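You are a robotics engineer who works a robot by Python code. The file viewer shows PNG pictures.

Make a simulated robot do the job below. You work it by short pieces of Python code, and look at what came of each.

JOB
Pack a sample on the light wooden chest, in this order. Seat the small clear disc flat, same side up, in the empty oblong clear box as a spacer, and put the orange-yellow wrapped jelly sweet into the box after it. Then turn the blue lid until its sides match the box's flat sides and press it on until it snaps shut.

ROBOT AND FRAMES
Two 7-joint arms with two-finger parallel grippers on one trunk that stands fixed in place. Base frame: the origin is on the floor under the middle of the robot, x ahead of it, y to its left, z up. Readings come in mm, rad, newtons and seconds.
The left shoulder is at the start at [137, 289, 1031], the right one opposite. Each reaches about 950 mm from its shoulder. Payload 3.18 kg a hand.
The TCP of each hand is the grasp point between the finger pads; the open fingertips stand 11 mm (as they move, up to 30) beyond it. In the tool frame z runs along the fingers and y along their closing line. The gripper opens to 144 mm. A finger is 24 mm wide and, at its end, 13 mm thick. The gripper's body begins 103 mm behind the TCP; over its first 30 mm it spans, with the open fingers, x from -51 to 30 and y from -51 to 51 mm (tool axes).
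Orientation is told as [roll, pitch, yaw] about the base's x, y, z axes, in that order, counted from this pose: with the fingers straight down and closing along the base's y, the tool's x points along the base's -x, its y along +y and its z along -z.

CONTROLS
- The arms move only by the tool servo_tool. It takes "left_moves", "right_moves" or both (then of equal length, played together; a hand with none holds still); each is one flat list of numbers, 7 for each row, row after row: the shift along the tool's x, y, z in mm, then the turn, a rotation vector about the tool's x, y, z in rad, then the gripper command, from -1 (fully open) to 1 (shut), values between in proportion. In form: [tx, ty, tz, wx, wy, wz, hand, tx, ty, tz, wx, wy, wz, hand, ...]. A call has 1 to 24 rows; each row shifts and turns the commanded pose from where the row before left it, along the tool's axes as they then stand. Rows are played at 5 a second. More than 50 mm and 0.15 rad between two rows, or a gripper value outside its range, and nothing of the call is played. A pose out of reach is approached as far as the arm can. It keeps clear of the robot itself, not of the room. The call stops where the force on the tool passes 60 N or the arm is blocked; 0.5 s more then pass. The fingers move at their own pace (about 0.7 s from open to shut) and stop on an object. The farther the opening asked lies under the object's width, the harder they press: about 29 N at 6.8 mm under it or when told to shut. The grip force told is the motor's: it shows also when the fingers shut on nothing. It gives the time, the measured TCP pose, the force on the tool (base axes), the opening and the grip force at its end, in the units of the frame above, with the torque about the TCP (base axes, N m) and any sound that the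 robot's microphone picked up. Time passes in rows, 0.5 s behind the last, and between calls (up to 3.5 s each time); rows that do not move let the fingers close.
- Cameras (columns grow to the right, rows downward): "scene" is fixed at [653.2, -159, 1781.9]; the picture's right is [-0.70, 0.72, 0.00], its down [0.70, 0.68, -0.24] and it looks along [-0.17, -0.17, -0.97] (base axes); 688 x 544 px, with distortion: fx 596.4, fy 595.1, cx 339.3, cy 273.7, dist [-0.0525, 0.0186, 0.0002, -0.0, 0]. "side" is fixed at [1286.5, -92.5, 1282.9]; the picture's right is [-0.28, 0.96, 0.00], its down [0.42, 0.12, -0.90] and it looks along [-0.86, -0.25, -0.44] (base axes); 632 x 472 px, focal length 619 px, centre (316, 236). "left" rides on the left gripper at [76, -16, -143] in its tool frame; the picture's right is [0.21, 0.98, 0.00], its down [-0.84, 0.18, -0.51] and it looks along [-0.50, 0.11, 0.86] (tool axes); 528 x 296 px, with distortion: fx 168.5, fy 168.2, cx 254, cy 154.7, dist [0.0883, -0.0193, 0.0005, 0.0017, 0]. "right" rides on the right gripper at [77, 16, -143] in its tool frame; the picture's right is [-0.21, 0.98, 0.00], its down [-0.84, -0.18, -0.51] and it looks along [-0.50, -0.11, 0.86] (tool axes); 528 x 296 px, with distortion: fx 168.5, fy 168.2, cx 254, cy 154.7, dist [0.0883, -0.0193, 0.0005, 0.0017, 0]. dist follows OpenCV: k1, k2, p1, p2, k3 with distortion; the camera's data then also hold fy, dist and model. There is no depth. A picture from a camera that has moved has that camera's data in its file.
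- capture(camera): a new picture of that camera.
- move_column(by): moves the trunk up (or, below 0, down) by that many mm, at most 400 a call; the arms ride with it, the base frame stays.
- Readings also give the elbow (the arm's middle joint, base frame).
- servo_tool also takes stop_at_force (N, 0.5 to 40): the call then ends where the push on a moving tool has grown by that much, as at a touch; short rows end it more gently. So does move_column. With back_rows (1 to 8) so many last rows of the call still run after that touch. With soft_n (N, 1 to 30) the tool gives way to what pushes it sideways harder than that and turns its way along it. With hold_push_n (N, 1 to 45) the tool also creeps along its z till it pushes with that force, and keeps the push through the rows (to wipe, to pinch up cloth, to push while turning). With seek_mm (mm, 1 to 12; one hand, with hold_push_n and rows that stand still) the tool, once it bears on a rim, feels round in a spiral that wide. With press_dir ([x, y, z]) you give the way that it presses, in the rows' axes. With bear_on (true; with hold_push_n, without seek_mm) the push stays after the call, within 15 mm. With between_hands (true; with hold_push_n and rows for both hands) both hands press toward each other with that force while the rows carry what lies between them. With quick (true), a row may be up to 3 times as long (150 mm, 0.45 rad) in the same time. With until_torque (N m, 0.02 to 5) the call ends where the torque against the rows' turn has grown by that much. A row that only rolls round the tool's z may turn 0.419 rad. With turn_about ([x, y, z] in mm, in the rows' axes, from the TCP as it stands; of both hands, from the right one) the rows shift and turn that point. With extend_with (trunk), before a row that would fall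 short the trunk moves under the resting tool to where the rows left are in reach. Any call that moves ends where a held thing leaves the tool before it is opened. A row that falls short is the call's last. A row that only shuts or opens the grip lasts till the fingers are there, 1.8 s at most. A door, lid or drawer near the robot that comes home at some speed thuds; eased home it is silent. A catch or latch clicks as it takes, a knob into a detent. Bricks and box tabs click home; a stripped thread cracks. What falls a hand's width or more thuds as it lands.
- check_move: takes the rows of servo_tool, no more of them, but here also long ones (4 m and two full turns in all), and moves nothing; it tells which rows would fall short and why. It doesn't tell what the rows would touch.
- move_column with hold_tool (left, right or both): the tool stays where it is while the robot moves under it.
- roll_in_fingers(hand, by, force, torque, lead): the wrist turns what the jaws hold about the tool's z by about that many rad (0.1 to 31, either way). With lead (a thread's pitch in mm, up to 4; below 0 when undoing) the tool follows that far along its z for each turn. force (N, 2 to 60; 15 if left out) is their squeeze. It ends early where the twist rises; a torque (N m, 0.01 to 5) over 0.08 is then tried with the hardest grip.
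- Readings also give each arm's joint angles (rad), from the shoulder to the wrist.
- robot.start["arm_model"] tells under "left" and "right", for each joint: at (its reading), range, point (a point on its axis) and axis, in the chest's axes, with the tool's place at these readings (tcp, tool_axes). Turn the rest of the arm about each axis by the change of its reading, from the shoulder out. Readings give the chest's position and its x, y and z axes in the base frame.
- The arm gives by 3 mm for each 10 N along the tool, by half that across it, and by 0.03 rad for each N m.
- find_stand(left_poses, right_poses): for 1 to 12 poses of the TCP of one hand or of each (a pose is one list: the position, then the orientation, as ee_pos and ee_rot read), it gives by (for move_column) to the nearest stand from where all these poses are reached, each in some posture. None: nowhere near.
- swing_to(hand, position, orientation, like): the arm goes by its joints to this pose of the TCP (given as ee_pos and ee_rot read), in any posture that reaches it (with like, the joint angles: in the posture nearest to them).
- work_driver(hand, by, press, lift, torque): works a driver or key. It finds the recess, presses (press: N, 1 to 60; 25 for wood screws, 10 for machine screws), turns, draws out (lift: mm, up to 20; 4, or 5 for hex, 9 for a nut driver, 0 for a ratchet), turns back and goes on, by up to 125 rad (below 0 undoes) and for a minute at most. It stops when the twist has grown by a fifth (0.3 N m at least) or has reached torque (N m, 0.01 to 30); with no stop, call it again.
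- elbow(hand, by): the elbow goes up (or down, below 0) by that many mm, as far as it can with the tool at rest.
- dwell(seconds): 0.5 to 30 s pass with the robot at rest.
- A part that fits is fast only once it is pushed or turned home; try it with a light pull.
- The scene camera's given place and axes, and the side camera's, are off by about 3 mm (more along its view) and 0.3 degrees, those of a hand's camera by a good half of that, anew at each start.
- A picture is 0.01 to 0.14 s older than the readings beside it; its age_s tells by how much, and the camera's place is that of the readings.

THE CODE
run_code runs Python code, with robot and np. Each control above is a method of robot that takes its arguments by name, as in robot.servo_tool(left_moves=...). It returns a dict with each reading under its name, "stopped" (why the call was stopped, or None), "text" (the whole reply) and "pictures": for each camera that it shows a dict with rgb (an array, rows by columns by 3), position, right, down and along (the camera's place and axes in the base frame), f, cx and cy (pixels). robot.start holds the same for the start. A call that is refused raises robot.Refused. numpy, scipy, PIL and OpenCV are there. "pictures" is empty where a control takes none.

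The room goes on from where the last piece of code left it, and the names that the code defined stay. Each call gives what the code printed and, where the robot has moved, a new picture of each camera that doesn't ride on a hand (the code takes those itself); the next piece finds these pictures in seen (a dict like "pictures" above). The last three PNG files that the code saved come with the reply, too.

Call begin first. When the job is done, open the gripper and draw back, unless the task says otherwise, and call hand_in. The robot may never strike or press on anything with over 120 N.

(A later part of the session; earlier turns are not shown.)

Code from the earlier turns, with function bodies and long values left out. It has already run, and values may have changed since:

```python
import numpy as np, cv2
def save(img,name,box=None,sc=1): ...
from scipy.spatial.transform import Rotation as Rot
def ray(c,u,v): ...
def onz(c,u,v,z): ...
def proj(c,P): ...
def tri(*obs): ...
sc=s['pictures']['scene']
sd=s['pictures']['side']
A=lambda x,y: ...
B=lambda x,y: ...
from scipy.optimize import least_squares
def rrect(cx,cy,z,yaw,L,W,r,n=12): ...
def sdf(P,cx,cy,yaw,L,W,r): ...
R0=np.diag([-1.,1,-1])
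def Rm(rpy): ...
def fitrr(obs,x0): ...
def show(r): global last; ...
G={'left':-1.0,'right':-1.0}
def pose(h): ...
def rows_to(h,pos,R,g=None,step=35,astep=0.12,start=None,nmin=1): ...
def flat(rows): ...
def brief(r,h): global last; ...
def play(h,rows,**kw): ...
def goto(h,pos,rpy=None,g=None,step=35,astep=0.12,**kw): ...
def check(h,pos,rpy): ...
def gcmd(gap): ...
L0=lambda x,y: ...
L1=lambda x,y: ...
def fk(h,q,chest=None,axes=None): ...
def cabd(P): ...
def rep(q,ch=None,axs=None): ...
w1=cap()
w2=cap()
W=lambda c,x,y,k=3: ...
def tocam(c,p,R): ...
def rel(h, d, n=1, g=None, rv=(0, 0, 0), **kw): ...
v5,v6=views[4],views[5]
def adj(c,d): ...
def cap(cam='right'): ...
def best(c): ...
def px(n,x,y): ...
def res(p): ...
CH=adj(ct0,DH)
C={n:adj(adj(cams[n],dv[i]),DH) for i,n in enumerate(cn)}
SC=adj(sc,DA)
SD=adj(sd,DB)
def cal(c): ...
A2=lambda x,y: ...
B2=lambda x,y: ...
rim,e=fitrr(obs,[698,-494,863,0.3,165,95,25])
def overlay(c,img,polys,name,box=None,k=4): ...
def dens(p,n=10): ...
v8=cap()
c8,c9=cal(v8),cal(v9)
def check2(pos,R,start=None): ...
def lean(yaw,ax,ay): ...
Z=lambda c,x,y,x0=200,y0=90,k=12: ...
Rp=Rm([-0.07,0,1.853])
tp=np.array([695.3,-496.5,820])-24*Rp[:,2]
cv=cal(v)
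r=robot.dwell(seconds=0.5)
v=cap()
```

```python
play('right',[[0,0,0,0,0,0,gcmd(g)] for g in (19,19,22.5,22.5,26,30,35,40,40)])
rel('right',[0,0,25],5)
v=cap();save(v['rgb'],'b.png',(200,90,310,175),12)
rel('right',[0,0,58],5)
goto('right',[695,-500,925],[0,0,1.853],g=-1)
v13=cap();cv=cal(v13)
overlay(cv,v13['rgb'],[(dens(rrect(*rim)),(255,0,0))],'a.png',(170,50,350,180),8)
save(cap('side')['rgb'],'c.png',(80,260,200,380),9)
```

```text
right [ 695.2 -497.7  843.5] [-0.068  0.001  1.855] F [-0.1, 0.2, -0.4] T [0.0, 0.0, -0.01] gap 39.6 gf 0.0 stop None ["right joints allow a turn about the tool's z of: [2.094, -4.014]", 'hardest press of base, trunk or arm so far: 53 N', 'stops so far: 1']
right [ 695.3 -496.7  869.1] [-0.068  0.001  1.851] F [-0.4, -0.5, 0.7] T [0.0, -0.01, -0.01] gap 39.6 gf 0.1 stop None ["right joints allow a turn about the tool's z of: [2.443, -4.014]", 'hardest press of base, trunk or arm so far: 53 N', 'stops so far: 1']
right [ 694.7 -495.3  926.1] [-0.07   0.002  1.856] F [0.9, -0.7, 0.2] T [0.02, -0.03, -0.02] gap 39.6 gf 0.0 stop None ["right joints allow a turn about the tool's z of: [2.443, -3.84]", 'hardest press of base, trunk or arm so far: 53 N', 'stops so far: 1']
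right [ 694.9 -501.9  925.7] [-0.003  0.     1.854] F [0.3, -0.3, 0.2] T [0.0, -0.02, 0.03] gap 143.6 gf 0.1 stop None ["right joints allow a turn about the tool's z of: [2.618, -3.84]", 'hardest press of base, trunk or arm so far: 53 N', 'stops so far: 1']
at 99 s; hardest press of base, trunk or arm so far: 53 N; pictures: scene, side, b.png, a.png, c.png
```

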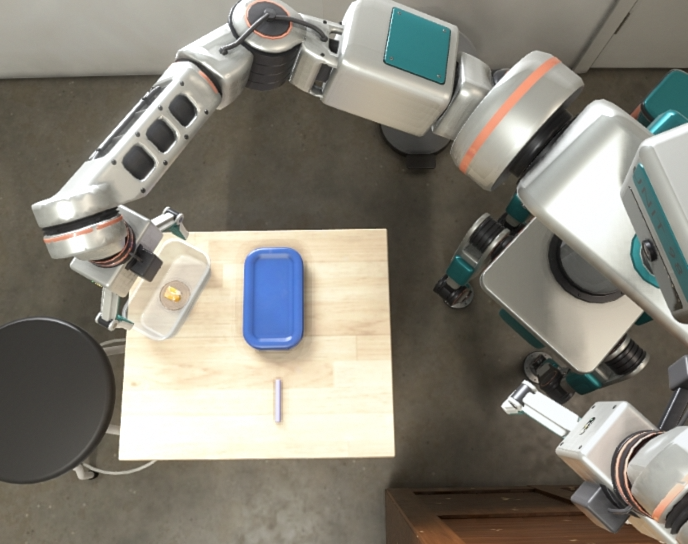

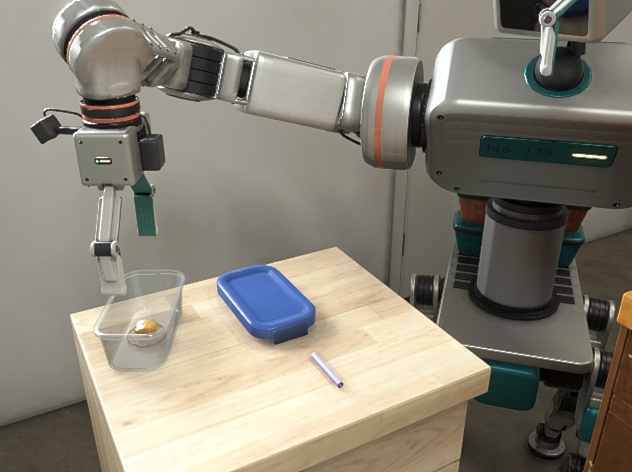

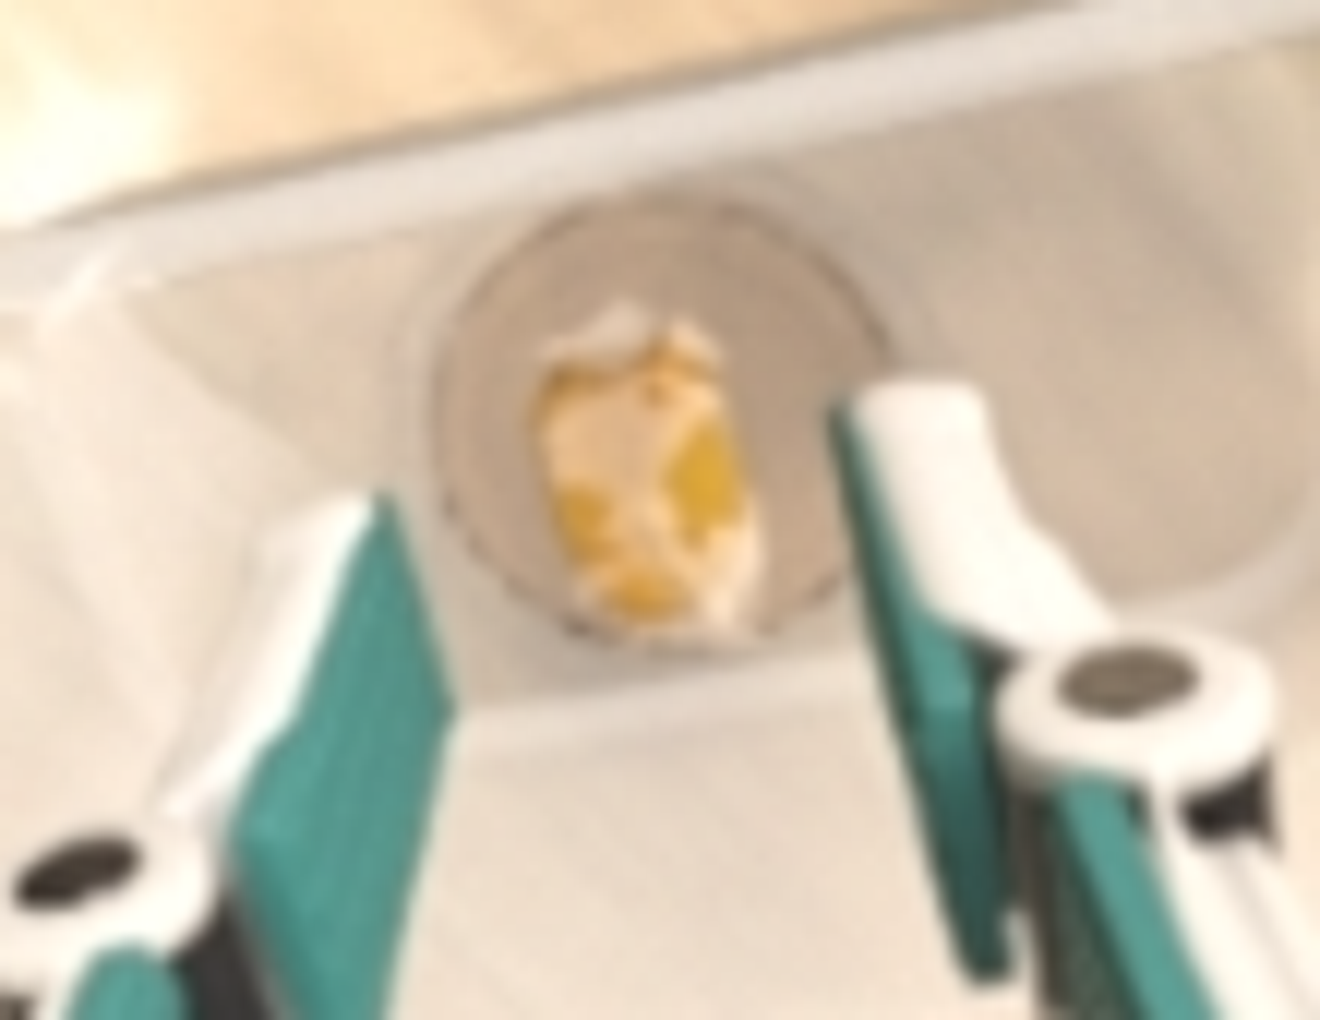

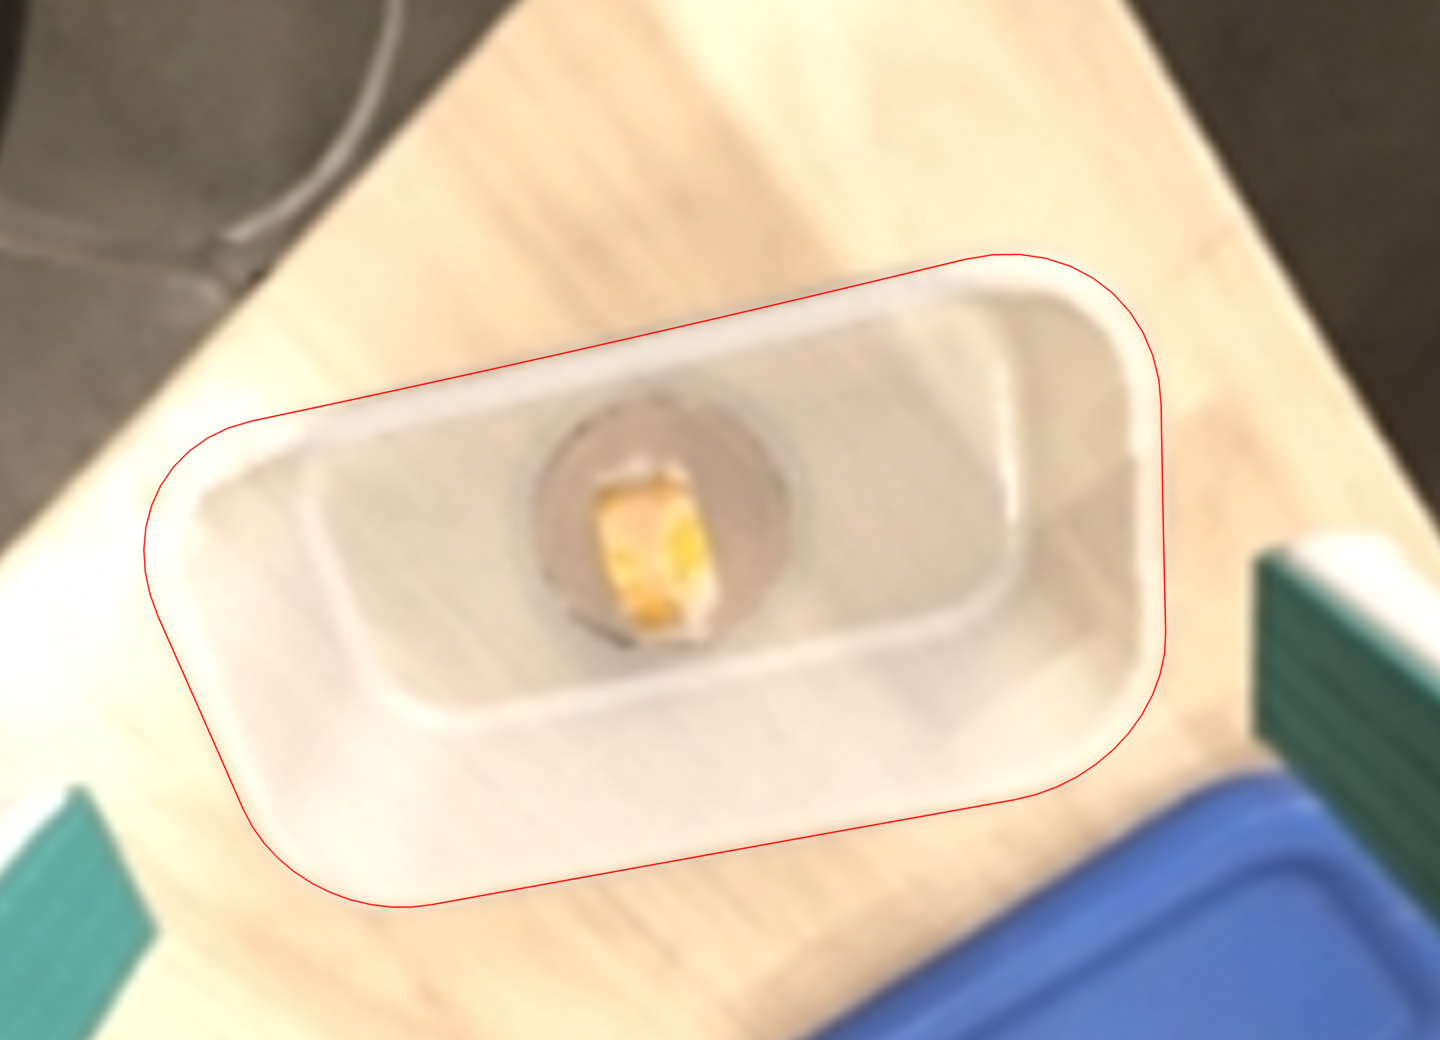

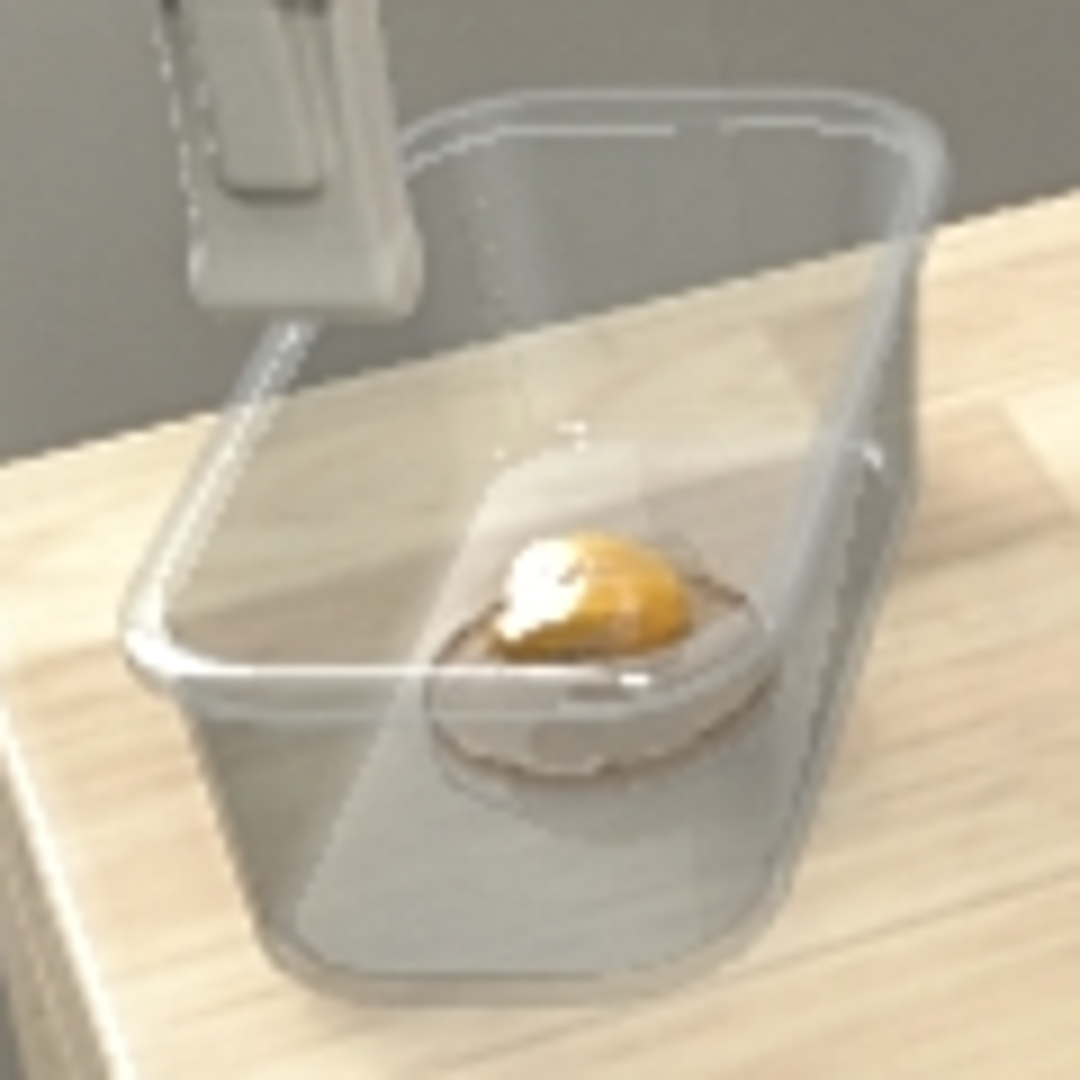

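```python
goto('right',[705,-494,915],[0,0,0.283],step=15,astep=0.13)
r=robot.dwell(seconds=0.5);brief(r,'right')
v14=cap()
overlay(cal(v14),v14['rgb'],[(dens(rrect(*rim)),(255,0,0))],'a.png',(170,15,320,190),7)
from scipy import ndimage as ndi
def blue_edge(img,k=4,excl=None):
    f=cv2.resize(img.astype(np.float32),None,fx=k,fy=k,interpolation=cv2.INTER_CUBIC)
    b=f[...,2]-f[...,0]
    m=(b>15)&(f[...,2]>f[...,1]+8)
    lab,n=ndi.label(m);i=np.argmax(ndi.sum(m,lab,range(1,n+1)))+1
    m=ndi.binary_fill_holes(lab==i)
    cs=cv2.findContours(m.astype(np.uint8),cv2.RETR_EXTERNAL,cv2.CHAIN_APPROX_NONE)[0]
    c=max(cs,key=len)[:,0].astype(float)
    c=(c+.5)/k-.5
    ok=(c[:,0]>3)&(c[:,1]>3)&(c[:,0]<img.shape[1]-4)&(c[:,1]<img.shape[0]-4)
    return c[ok][::8]
def rays(c,uv):
    f=c['f'];fy=c.get('fy',f);K=np.array([[f,0,c['cx']],[0,fy,c['cy']],[0,0,1.]])
    d=c.get('dist',None); d=np.zeros(5) if d is None else np.array(d,float)
    p=cv2.undistortPointsIter(np.array(uv,float)[:,None,:],K,d,None,None,(3,100,1e-9))[:,0]
    r=p[:,:1]*np.array(c['right'])+p[:,1:]*np.array(c['down'])+np.array(c['along'])
    return np.array(c['position'],float),r/np.linalg.norm(r,axis=1)[:,None]
def lid_sd(Q,L,W_,r,h,rf,tw,th):
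    # Q in lid frame, z=0 at top, negative below
    qx=np.abs(Q[...,0])-L/2+r;qy=np.abs(Q[...,1])-W_/2+r
    d=np.hypot(np.maximum(qx,0),np.maximum(qy,0))+np.minimum(np.maximum(qx,qy),0)-r
    a=d+rf;b=Q[...,2]+rf
    s1=np.hypot(np.maximum(a,0),np.maximum(b,0))+np.minimum(np.maximum(a,b),0)-rf
    s1=np.maximum(s1,-h-Q[...,2])
    t=np.maximum.reduce([np.abs(np.abs(Q[...,0])-L/2-0.0)-1.2,np.abs(Q[...,1])-tw/2,Q[...,2]+4,-th-Q[...,2]])
    return np.minimum(s1,t)
def sil(o,r,T,R,shape):
    o2=R.T@(o-T);r2=r@R
    zs=np.linspace(1,-shape[6]-1,90)
    t=(zs[None,:]-o2[2])/r2[:,2:3]
    Q=o2+t[...,None]*r2[:,None,:]
    return lid_sd(Q,*shape).min(1)
Rz=lambda a:Rot.from_rotvec([0,0,a]).as_matrix()
LV=[(C['w1'],w1['rgb']),(C['w2'],w2['rgb']),(C['v5'],v5['rgb']),(c8,v8['rgb']),(cal(v14),v14['rgb']),(SC,sc['rgb']),(SD,sd['rgb'])]
LR=[rays(c,blue_edge(im)) for c,im in LV]
def f(p):
    o=[sil(o+p[11+3*i:14+3*i],r,p[:3],Rz(p[3]),p[4:11]) for i,(o,r) in enumerate(LR)]
    return np.r_[np.concatenate(o),p[11:]*1.5,(p[2]-p[10]-800.5)*3]
x0=np.r_[584,-373,826,0.775,168,97,30,14,4,45,25,np.zeros(3*len(LR))]
so=least_squares(f,x0,loss='soft_l1',f_scale=0.5,x_scale=np.r_[1,1,1,.01,np.ones(len(x0)-4)],diff_step=None)
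LP=so.x;print(LP[:11],LP[11:].reshape(-1,3),np.std(so.fun))
lidshape=LP[4:11]
def lidpolys(T,R,sh=None):
    sh=lidshape if sh is None else sh
    return [(dens(rrect(0,0,z,0,*sh[:3]))@R.T+T,col) for z,col in((-sh[4],(255,255,0)),(-sh[3],(0,255,0)))]
overlay(SD,sd['rgb'],lidpolys(LP[:3],Rz(LP[3])),'b.png',(205,255,330,355),10)
overlay(c8,v8['rgb'],lidpolys(LP[:3],Rz(LP[3])),'c.png',(180,5,310,165),7)
```

```text
right [ 704.2 -492.4  917.6] [0.003 0.    0.282] F [0.0, 0.4, -0.9] T [-0.04, -0.01, 0.02] gap 143.6 gf 0.1 stop None ["right joints allow a turn about the tool's z of: [0.873, -5.411]", 'hardest press of base, trunk or arm so far: 53 N', 'stops so far: 1']
right [ 704.3 -493.   917.7] [0.003 0.001 0.282] F [0.3, 0.7, 0.3] T [0.0, 0.0, 0.03] gap 143.6 gf 0.1 stop None ['hardest press of base, trunk or arm so far: 53 N', 'stops so far: 1']
[ 584.8554 -373.2563  826.1008    0.7852  168.0186   97.2333   29.5246   14.5496    2.9697   44.9841   25.4887] [[ 0.0582 -0.0242 -0.1103]
 [-0.2363 -0.7921 -0.0945]
 [ 0.0067 -0.6789  0.2721]
 [ 0.2483  1.0967  0.3582]
 [-0.7093 -0.6969 -0.1921]
 [ 0.252   0.7133 -0.1705]
 [ 0.0335  1.0594 -2.3366]] 0.39471455165919583
at 103 s; hardest press of base, trunk or arm so far: 53 N; pictures: scene, side, a.png, b.png, c.png
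```

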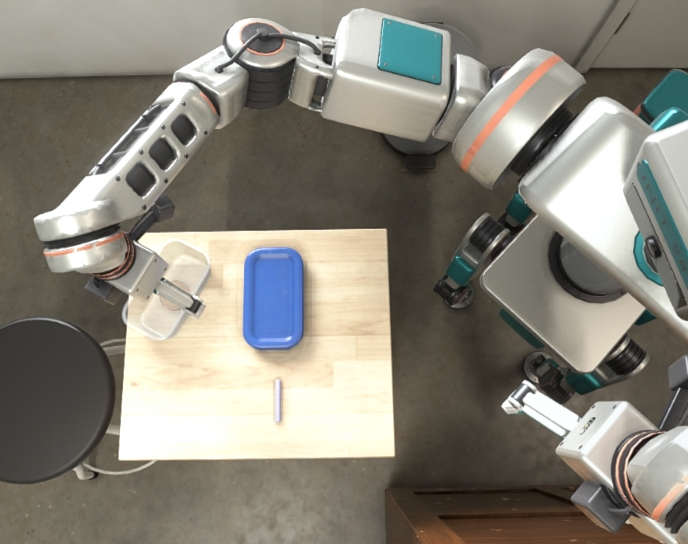

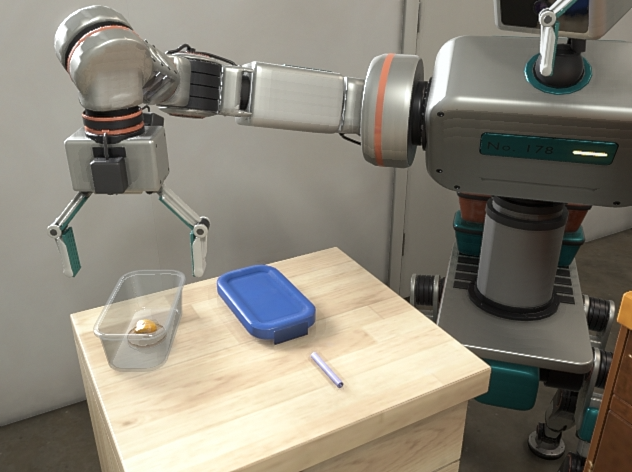

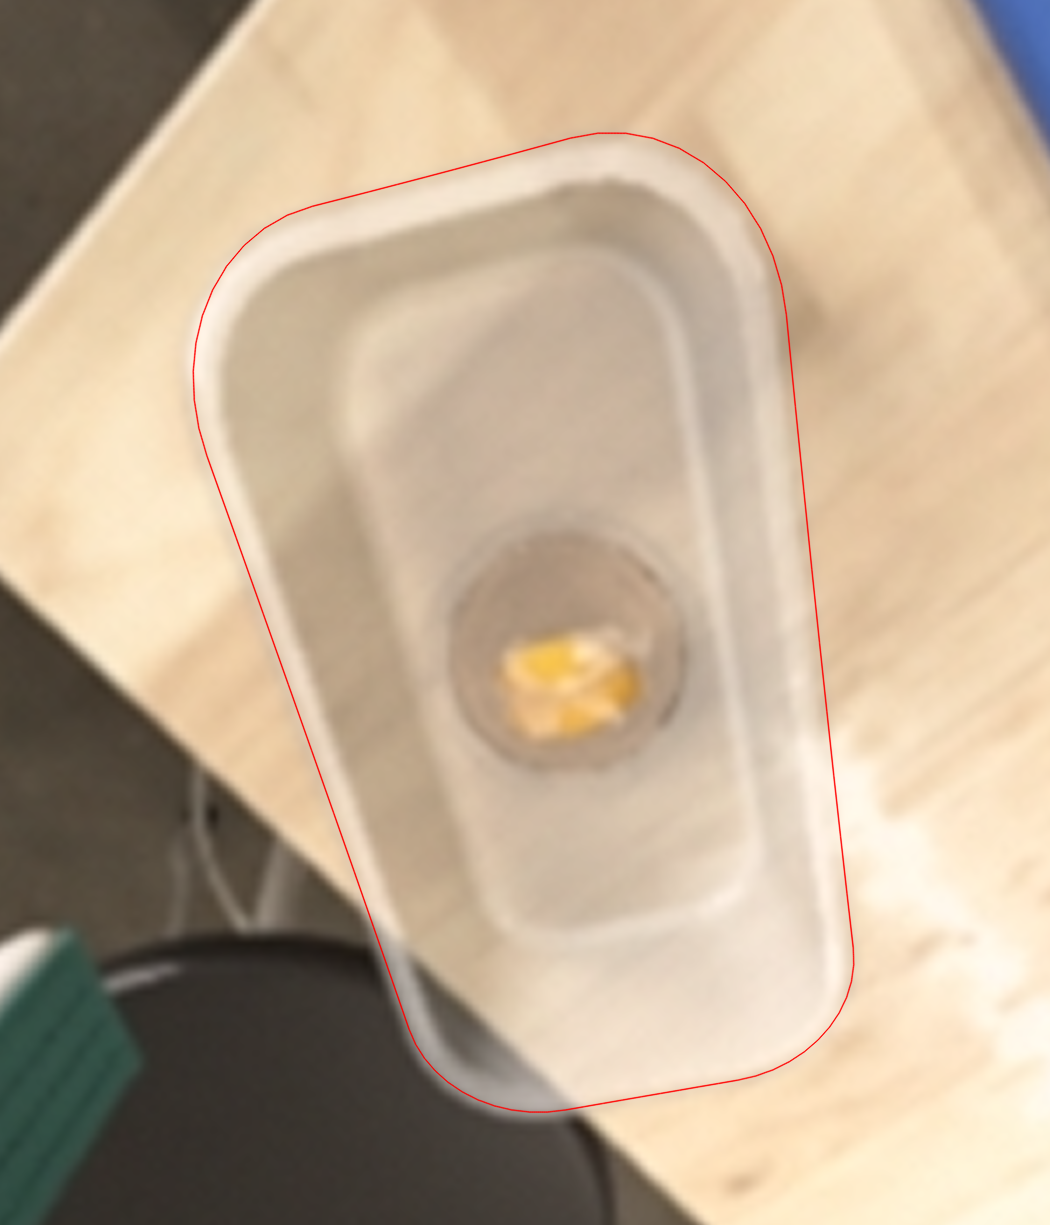

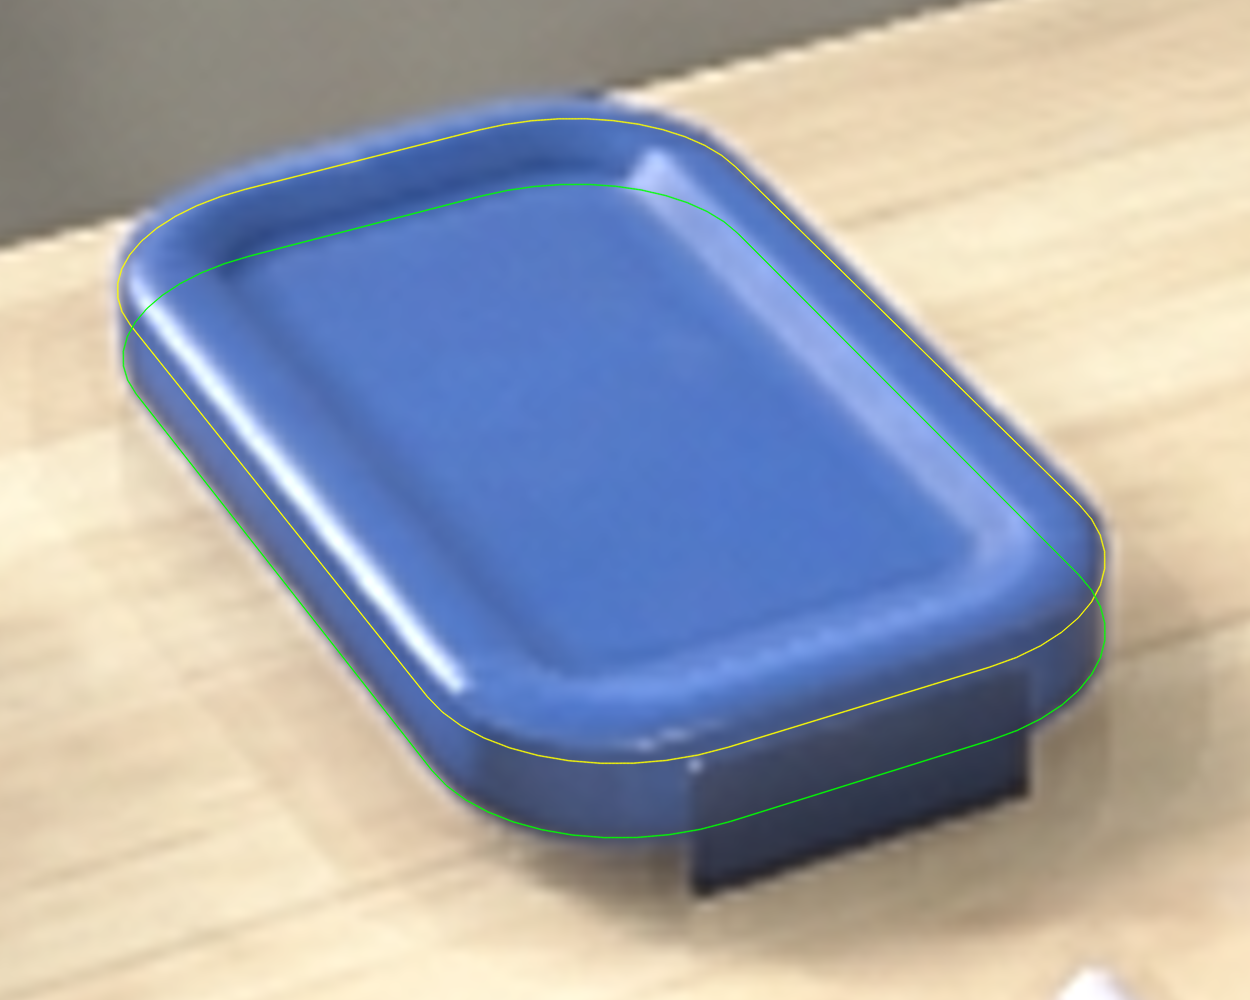

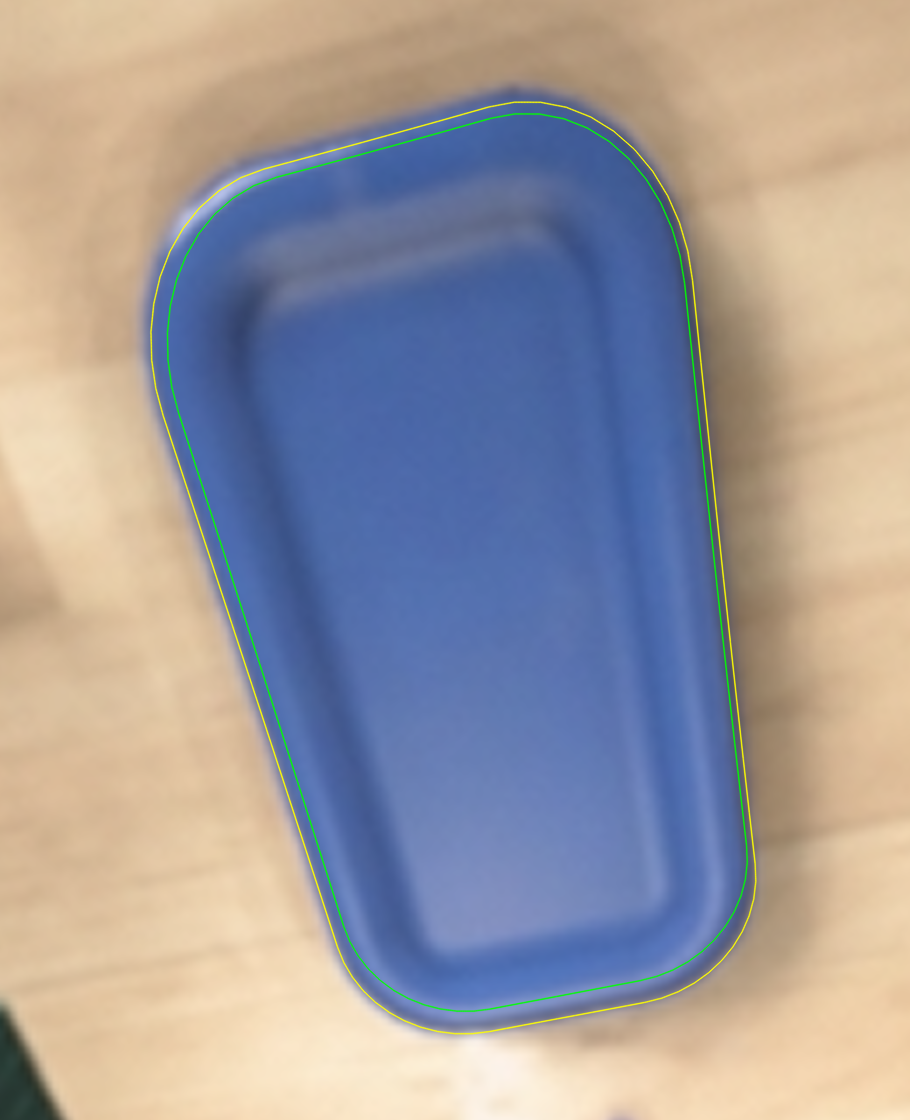

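```python
goto('right',[585,-373.3,905],[0,0,0.785],g=gcmd(116),step=18)
goto('right',[585,-373.3,858],[0,0,0.785],step=10)
r=robot.dwell(seconds=0.5);brief(r,'right')
v15=cap()
def tool_lid(img,x0,free=(0,1,2,3,4,5),excl_f=None,prior=None):
    uv=blue_edge(img)
    if excl_f is not None: uv=uv[excl_f(uv)]
    o,r=rays(CH,uv)
    x0=np.array(x0,float)
    def mk(q):
        x=x0.copy();x[list(free)]=q;return x
    def RT(x): return x[:3],Rot.from_rotvec(x[3:]).as_matrix()@R0
    def ff(q):
        x=mk(q);e=sil(o,r,*RT(x),lidshape)
        return e if prior is None else np.r_[e,(x-x0)/prior]
    so=least_squares(ff,x0[list(free)],loss='cauchy',f_scale=0.4,x_scale=np.array([1,1,1,.01,.01,.01])[list(free)])
    x=mk(so.x);return x,RT(x),np.median(np.abs(so.fun)),uv
x,(T,R),e,uv=tool_lid(v15['rgb'],[0,0,32,0,0,0],free=(0,1,2,5));print(x,e)
overlay(CH,v15['rgb'],lidpolys(T,R),'a.png',(130,20,390,230),5)
```

```text
right [ 585.1 -372.2  902.1] [-0.006  0.003  0.785] F [0.6, 0.7, 0.5] T [-0.01, 0.02, -0.03] gap 115.8 gf 0.1 stop None ["right joints allow a turn about the tool's z of: [1.047, -5.411]", 'hardest press of base, trunk or arm so far: 53 N', 'stops so far: 1']
right [ 585.2 -373.5  857.8] [0.001 0.002 0.782] F [-0.2, -0.2, -0.7] T [-0.03, 0.01, 0.02] gap 115.8 gf 0.1 stop None ["right joints allow a turn about the tool's z of: [0.873, -5.411]", 'hardest press of base, trunk or arm so far: 53 N', 'stops so far: 1']
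right [ 585.  -373.5  857.7] [0.001 0.    0.784] F [-0.1, 0.0, -0.1] T [0.02, 0.02, 0.0] gap 115.8 gf 0.0 stop None ['hardest press of base, trunk or arm so far: 53 N', 'stops so far: 1']
[-1.5963  2.1827 30.9071  0.      0.     -0.0058] 0.16653718748367785
at 109 s; hardest press of base, trunk or arm so far: 53 N; pictures: scene, side, a.png
```

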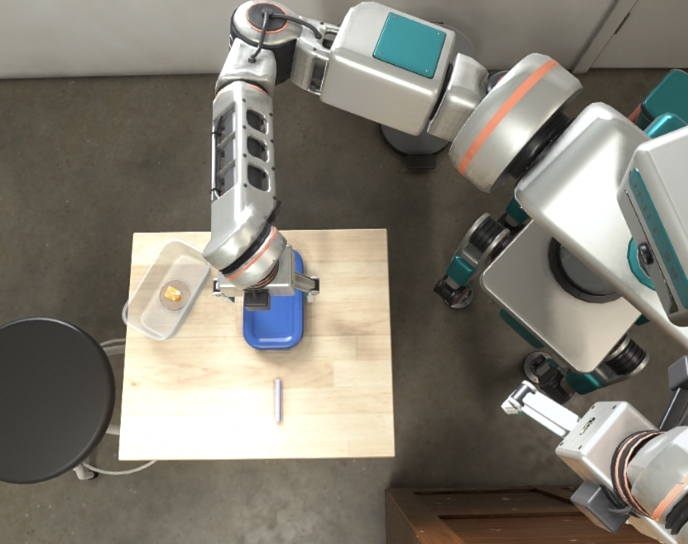

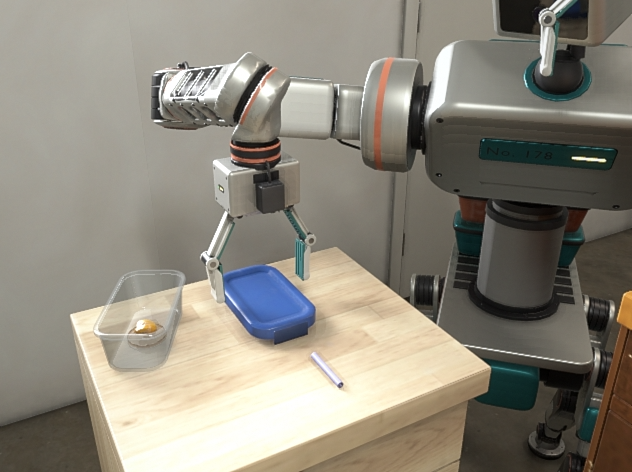

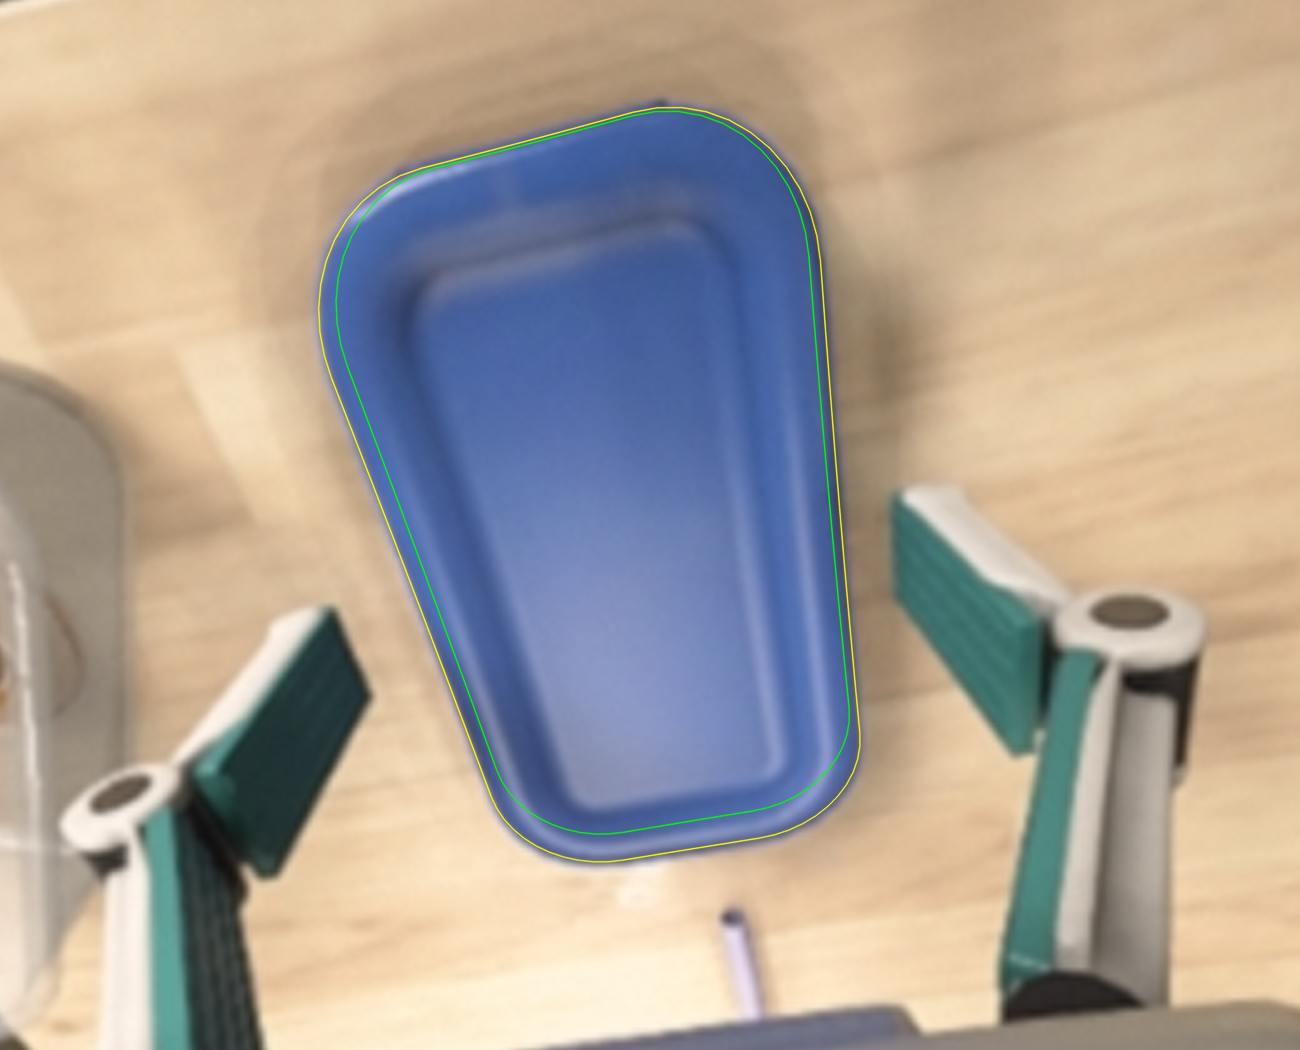

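```python
g=G['right']
play('right',[[-0.8,1.1,2,0,0,-0.003,g]]*2)
r=play('right',[[0,0,23/8,0,0,0,g]]*8,stop_at_force=3)
v=cap();x,(T,R),e,uv=tool_lid(v['rgb'],[0,0,4,0,0,0],free=(0,1,2,5));print(x,e)
if not r['stopped']:
    play('right',[[0,0,0,0,0,0,gcmd(k)] for k in (110,106,102,98,94,90,86,86,86)])
v16=cap();x,(T,R),e,uv=tool_lid(v16['rgb'],[0,0,4,0,0,0],free=(0,1,2,5));print(x,e)
overlay(CH,v16['rgb'],lidpolys(T,R),'a.png',(130,20,390,230),5)
save(cap('side')['rgb'],'c.png',(195,225,340,355),8)
```

```text
right [ 584.6 -371.   852.9] [ 0.    -0.002  0.792] F [-0.2, -0.2, -0.4] T [0.0, -0.01, 0.01] gap 115.8 gf 0.1 stop None ["right joints allow a turn about the tool's z of: [0.873, -5.585]", 'hardest press of base, trunk or arm so far: 53 N', 'stops so far: 1']
right [ 585.  -371.5  831.3] [ 0.002 -0.002  0.792] F [0.1, 0.5, 0.3] T [-0.01, 0.01, 0.0] gap 115.8 gf 0.0 stop None ["right joints allow a turn about the tool's z of: [0.698, -5.585]", 'hardest press of base, trunk or arm so far: 53 N', 'stops so far: 1']
[ 0.4217 -0.351   5.2234  0.      0.      0.003 ] 0.18561184433532052
right [ 584.9 -371.5  831.4] [ 0.002 -0.002  0.792] F [0.3, -0.5, -0.5] T [0.04, -0.06, 0.03] gap 97.7 gf 27.7 stop None ["right joints allow a turn about the tool's z of: [0.698, -5.585]", 'hardest press of base, trunk or arm so far: 53 N', 'stops so far: 1']
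[ 0.3242 -0.4148  5.2002  0.      0.      0.0027] 0.20219782723437918
at 114 s; hardest press of base, trunk or arm so far: 53 N; pictures: scene, side, a.png, c.png
```

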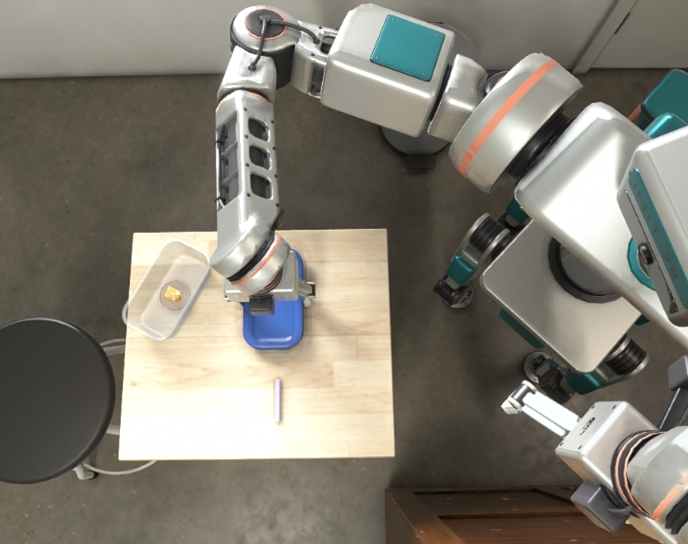

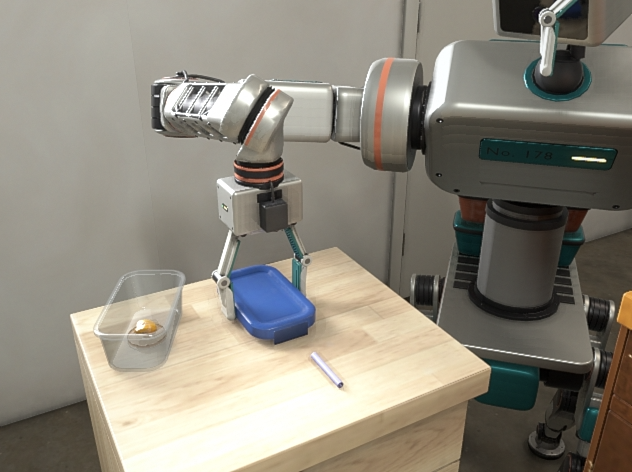

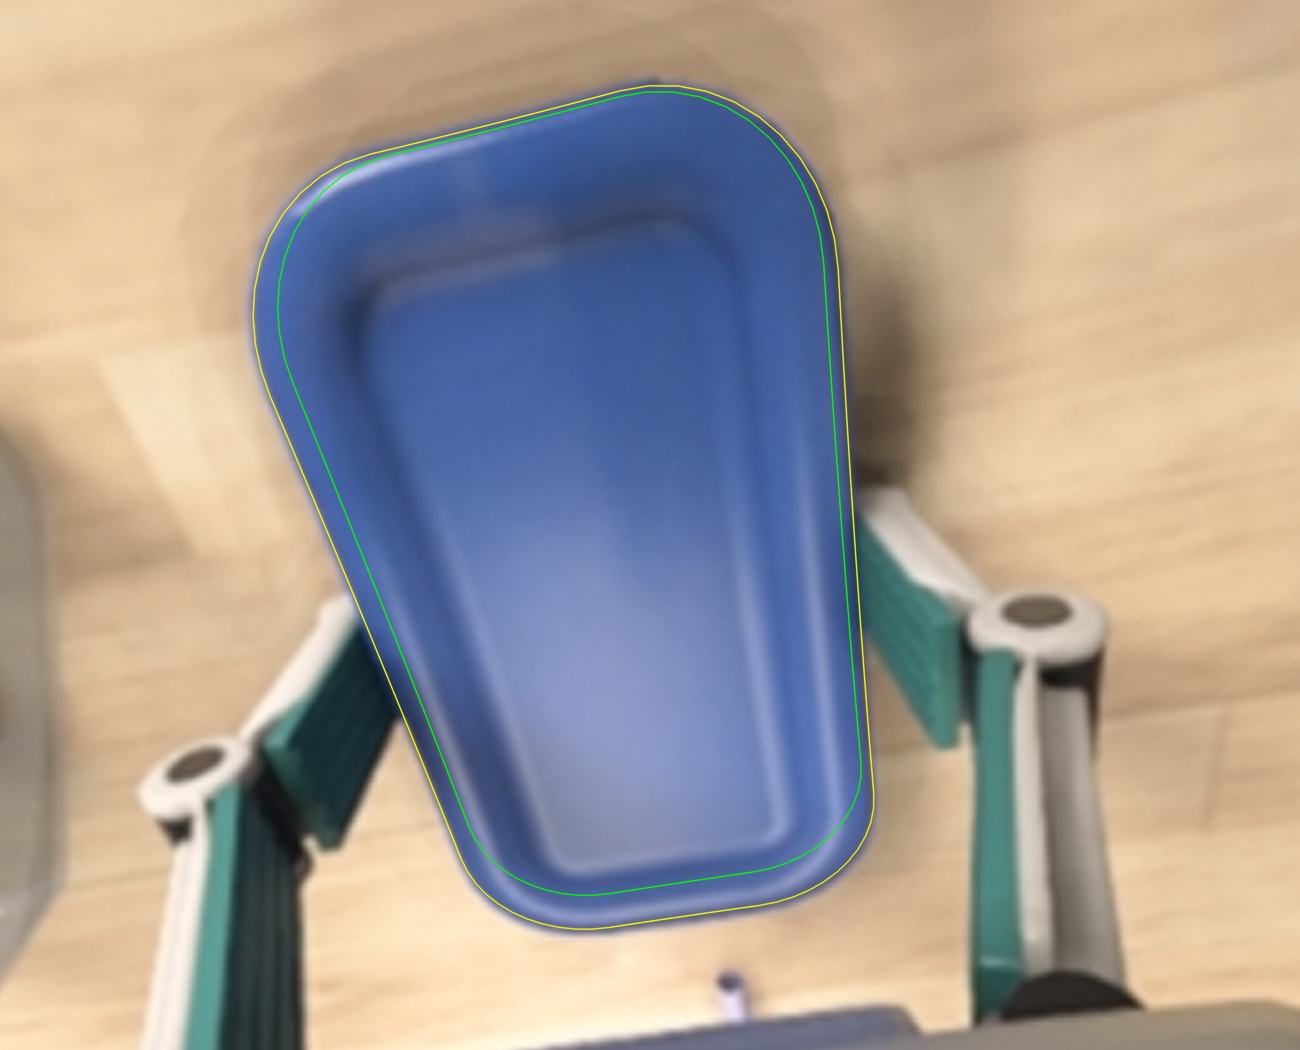

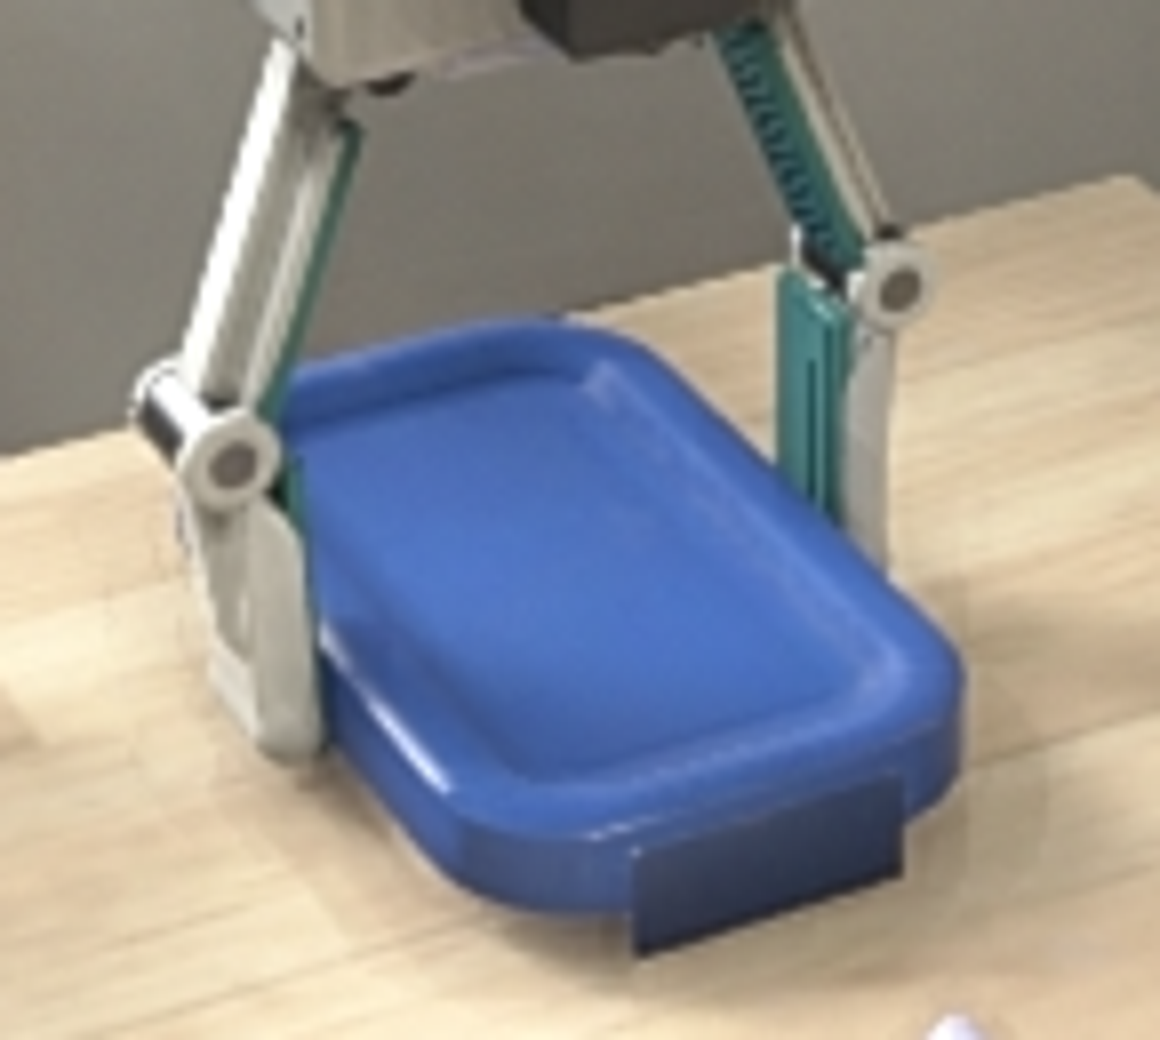

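```python
grasp_lid=pose('right')
rel('right',[0,0,12],3)
rel('right',[0,0,72],6)
v=cap();x,(T,R),e,uv=tool_lid(v['rgb'],[0,0,4,0,0,0],free=(0,1,2,5));print(x,e)
goto('right',[694.7,-496.3,915],[0,0,0.285],step=14,astep=0.06)
goto('right',[694.7,-496.3,902],[0,0,0.285],step=5)
r=robot.dwell(seconds=0.5);brief(r,'right')
v17=cap();x,(T,R),e,uv=tool_lid(v17['rgb'],[0,0,4,0,0,0],free=(0,1,2,5));print(x,e)
overlay(CH,v17['rgb'],lidpolys(T,R),'a.png',None,3)
s17=cap('side');t17=cap('scene')
overlay(SD,s17['rgb'],[(dens(rrect(*rim)),(255,0,0))],'b.png',(65,215,215,385),7)
overlay(SC,t17['rgb'],[(dens(rrect(*rim)),(255,0,0))],'c.png',(95,215,230,355),8)
```

```text
right [ 585.1 -370.9  843. ] [ 0.002 -0.002  0.792] F [-0.6, -0.5, -0.2] T [0.0, 0.03, -0.01] gap 97.7 gf 28.2 stop None ["right joints allow a turn about the tool's z of: [0.873, -5.585]", 'hardest press of base, trunk or arm so far: 53 N', 'stops so far: 1']
right [ 584.8 -371.3  914.7] [0.    0.001 0.793] F [-1.1, 0.4, -0.4] T [-0.01, 0.03, -0.03] gap 97.7 gf 28.1 stop None ["right joints allow a turn about the tool's z of: [1.047, -5.411]", 'hardest press of base, trunk or arm so far: 53 N', 'stops so far: 1']
[-0.0419 -0.6834  5.0183  0.      0.      0.0037] 0.2487690619902021
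right [ 694.1 -495.7  913.6] [0.001 0.001 0.28 ] F [0.6, -0.1, -0.3] T [0.04, 0.01, 0.02] gap 97.7 gf 27.6 stop None ["right joints allow a turn about the tool's z of: [0.873, -5.411]", 'hardest press of base, trunk or arm so far: 53 N', 'stops so far: 1']
right [ 695.4 -498.5  903.1] [0.002 0.001 0.286] F [0.3, -0.7, -0.6] T [-0.07, 0.02, 0.0] gap 97.7 gf 28.4 stop None ["right joints allow a turn about the tool's z of: [0.873, -5.411]", 'hardest press of base, trunk or arm so far: 53 N', 'stops so far: 1']
right [ 695.5 -498.8  902.7] [ 0.001 -0.001  0.29 ] F [0.0, -0.9, -0.4] T [0.01, -0.01, 0.0] gap 97.7 gf 28.1 stop None ['hardest press of base, trunk or arm so far: 53 N', 'stops so far: 1']
[-0.459  -0.9757  3.6439  0.      0.      0.0143] 0.27698184296476525
at 121 s; hardest press of base, trunk or arm so far: 53 N; pictures: scene, side, a.png, b.png, c.png
```

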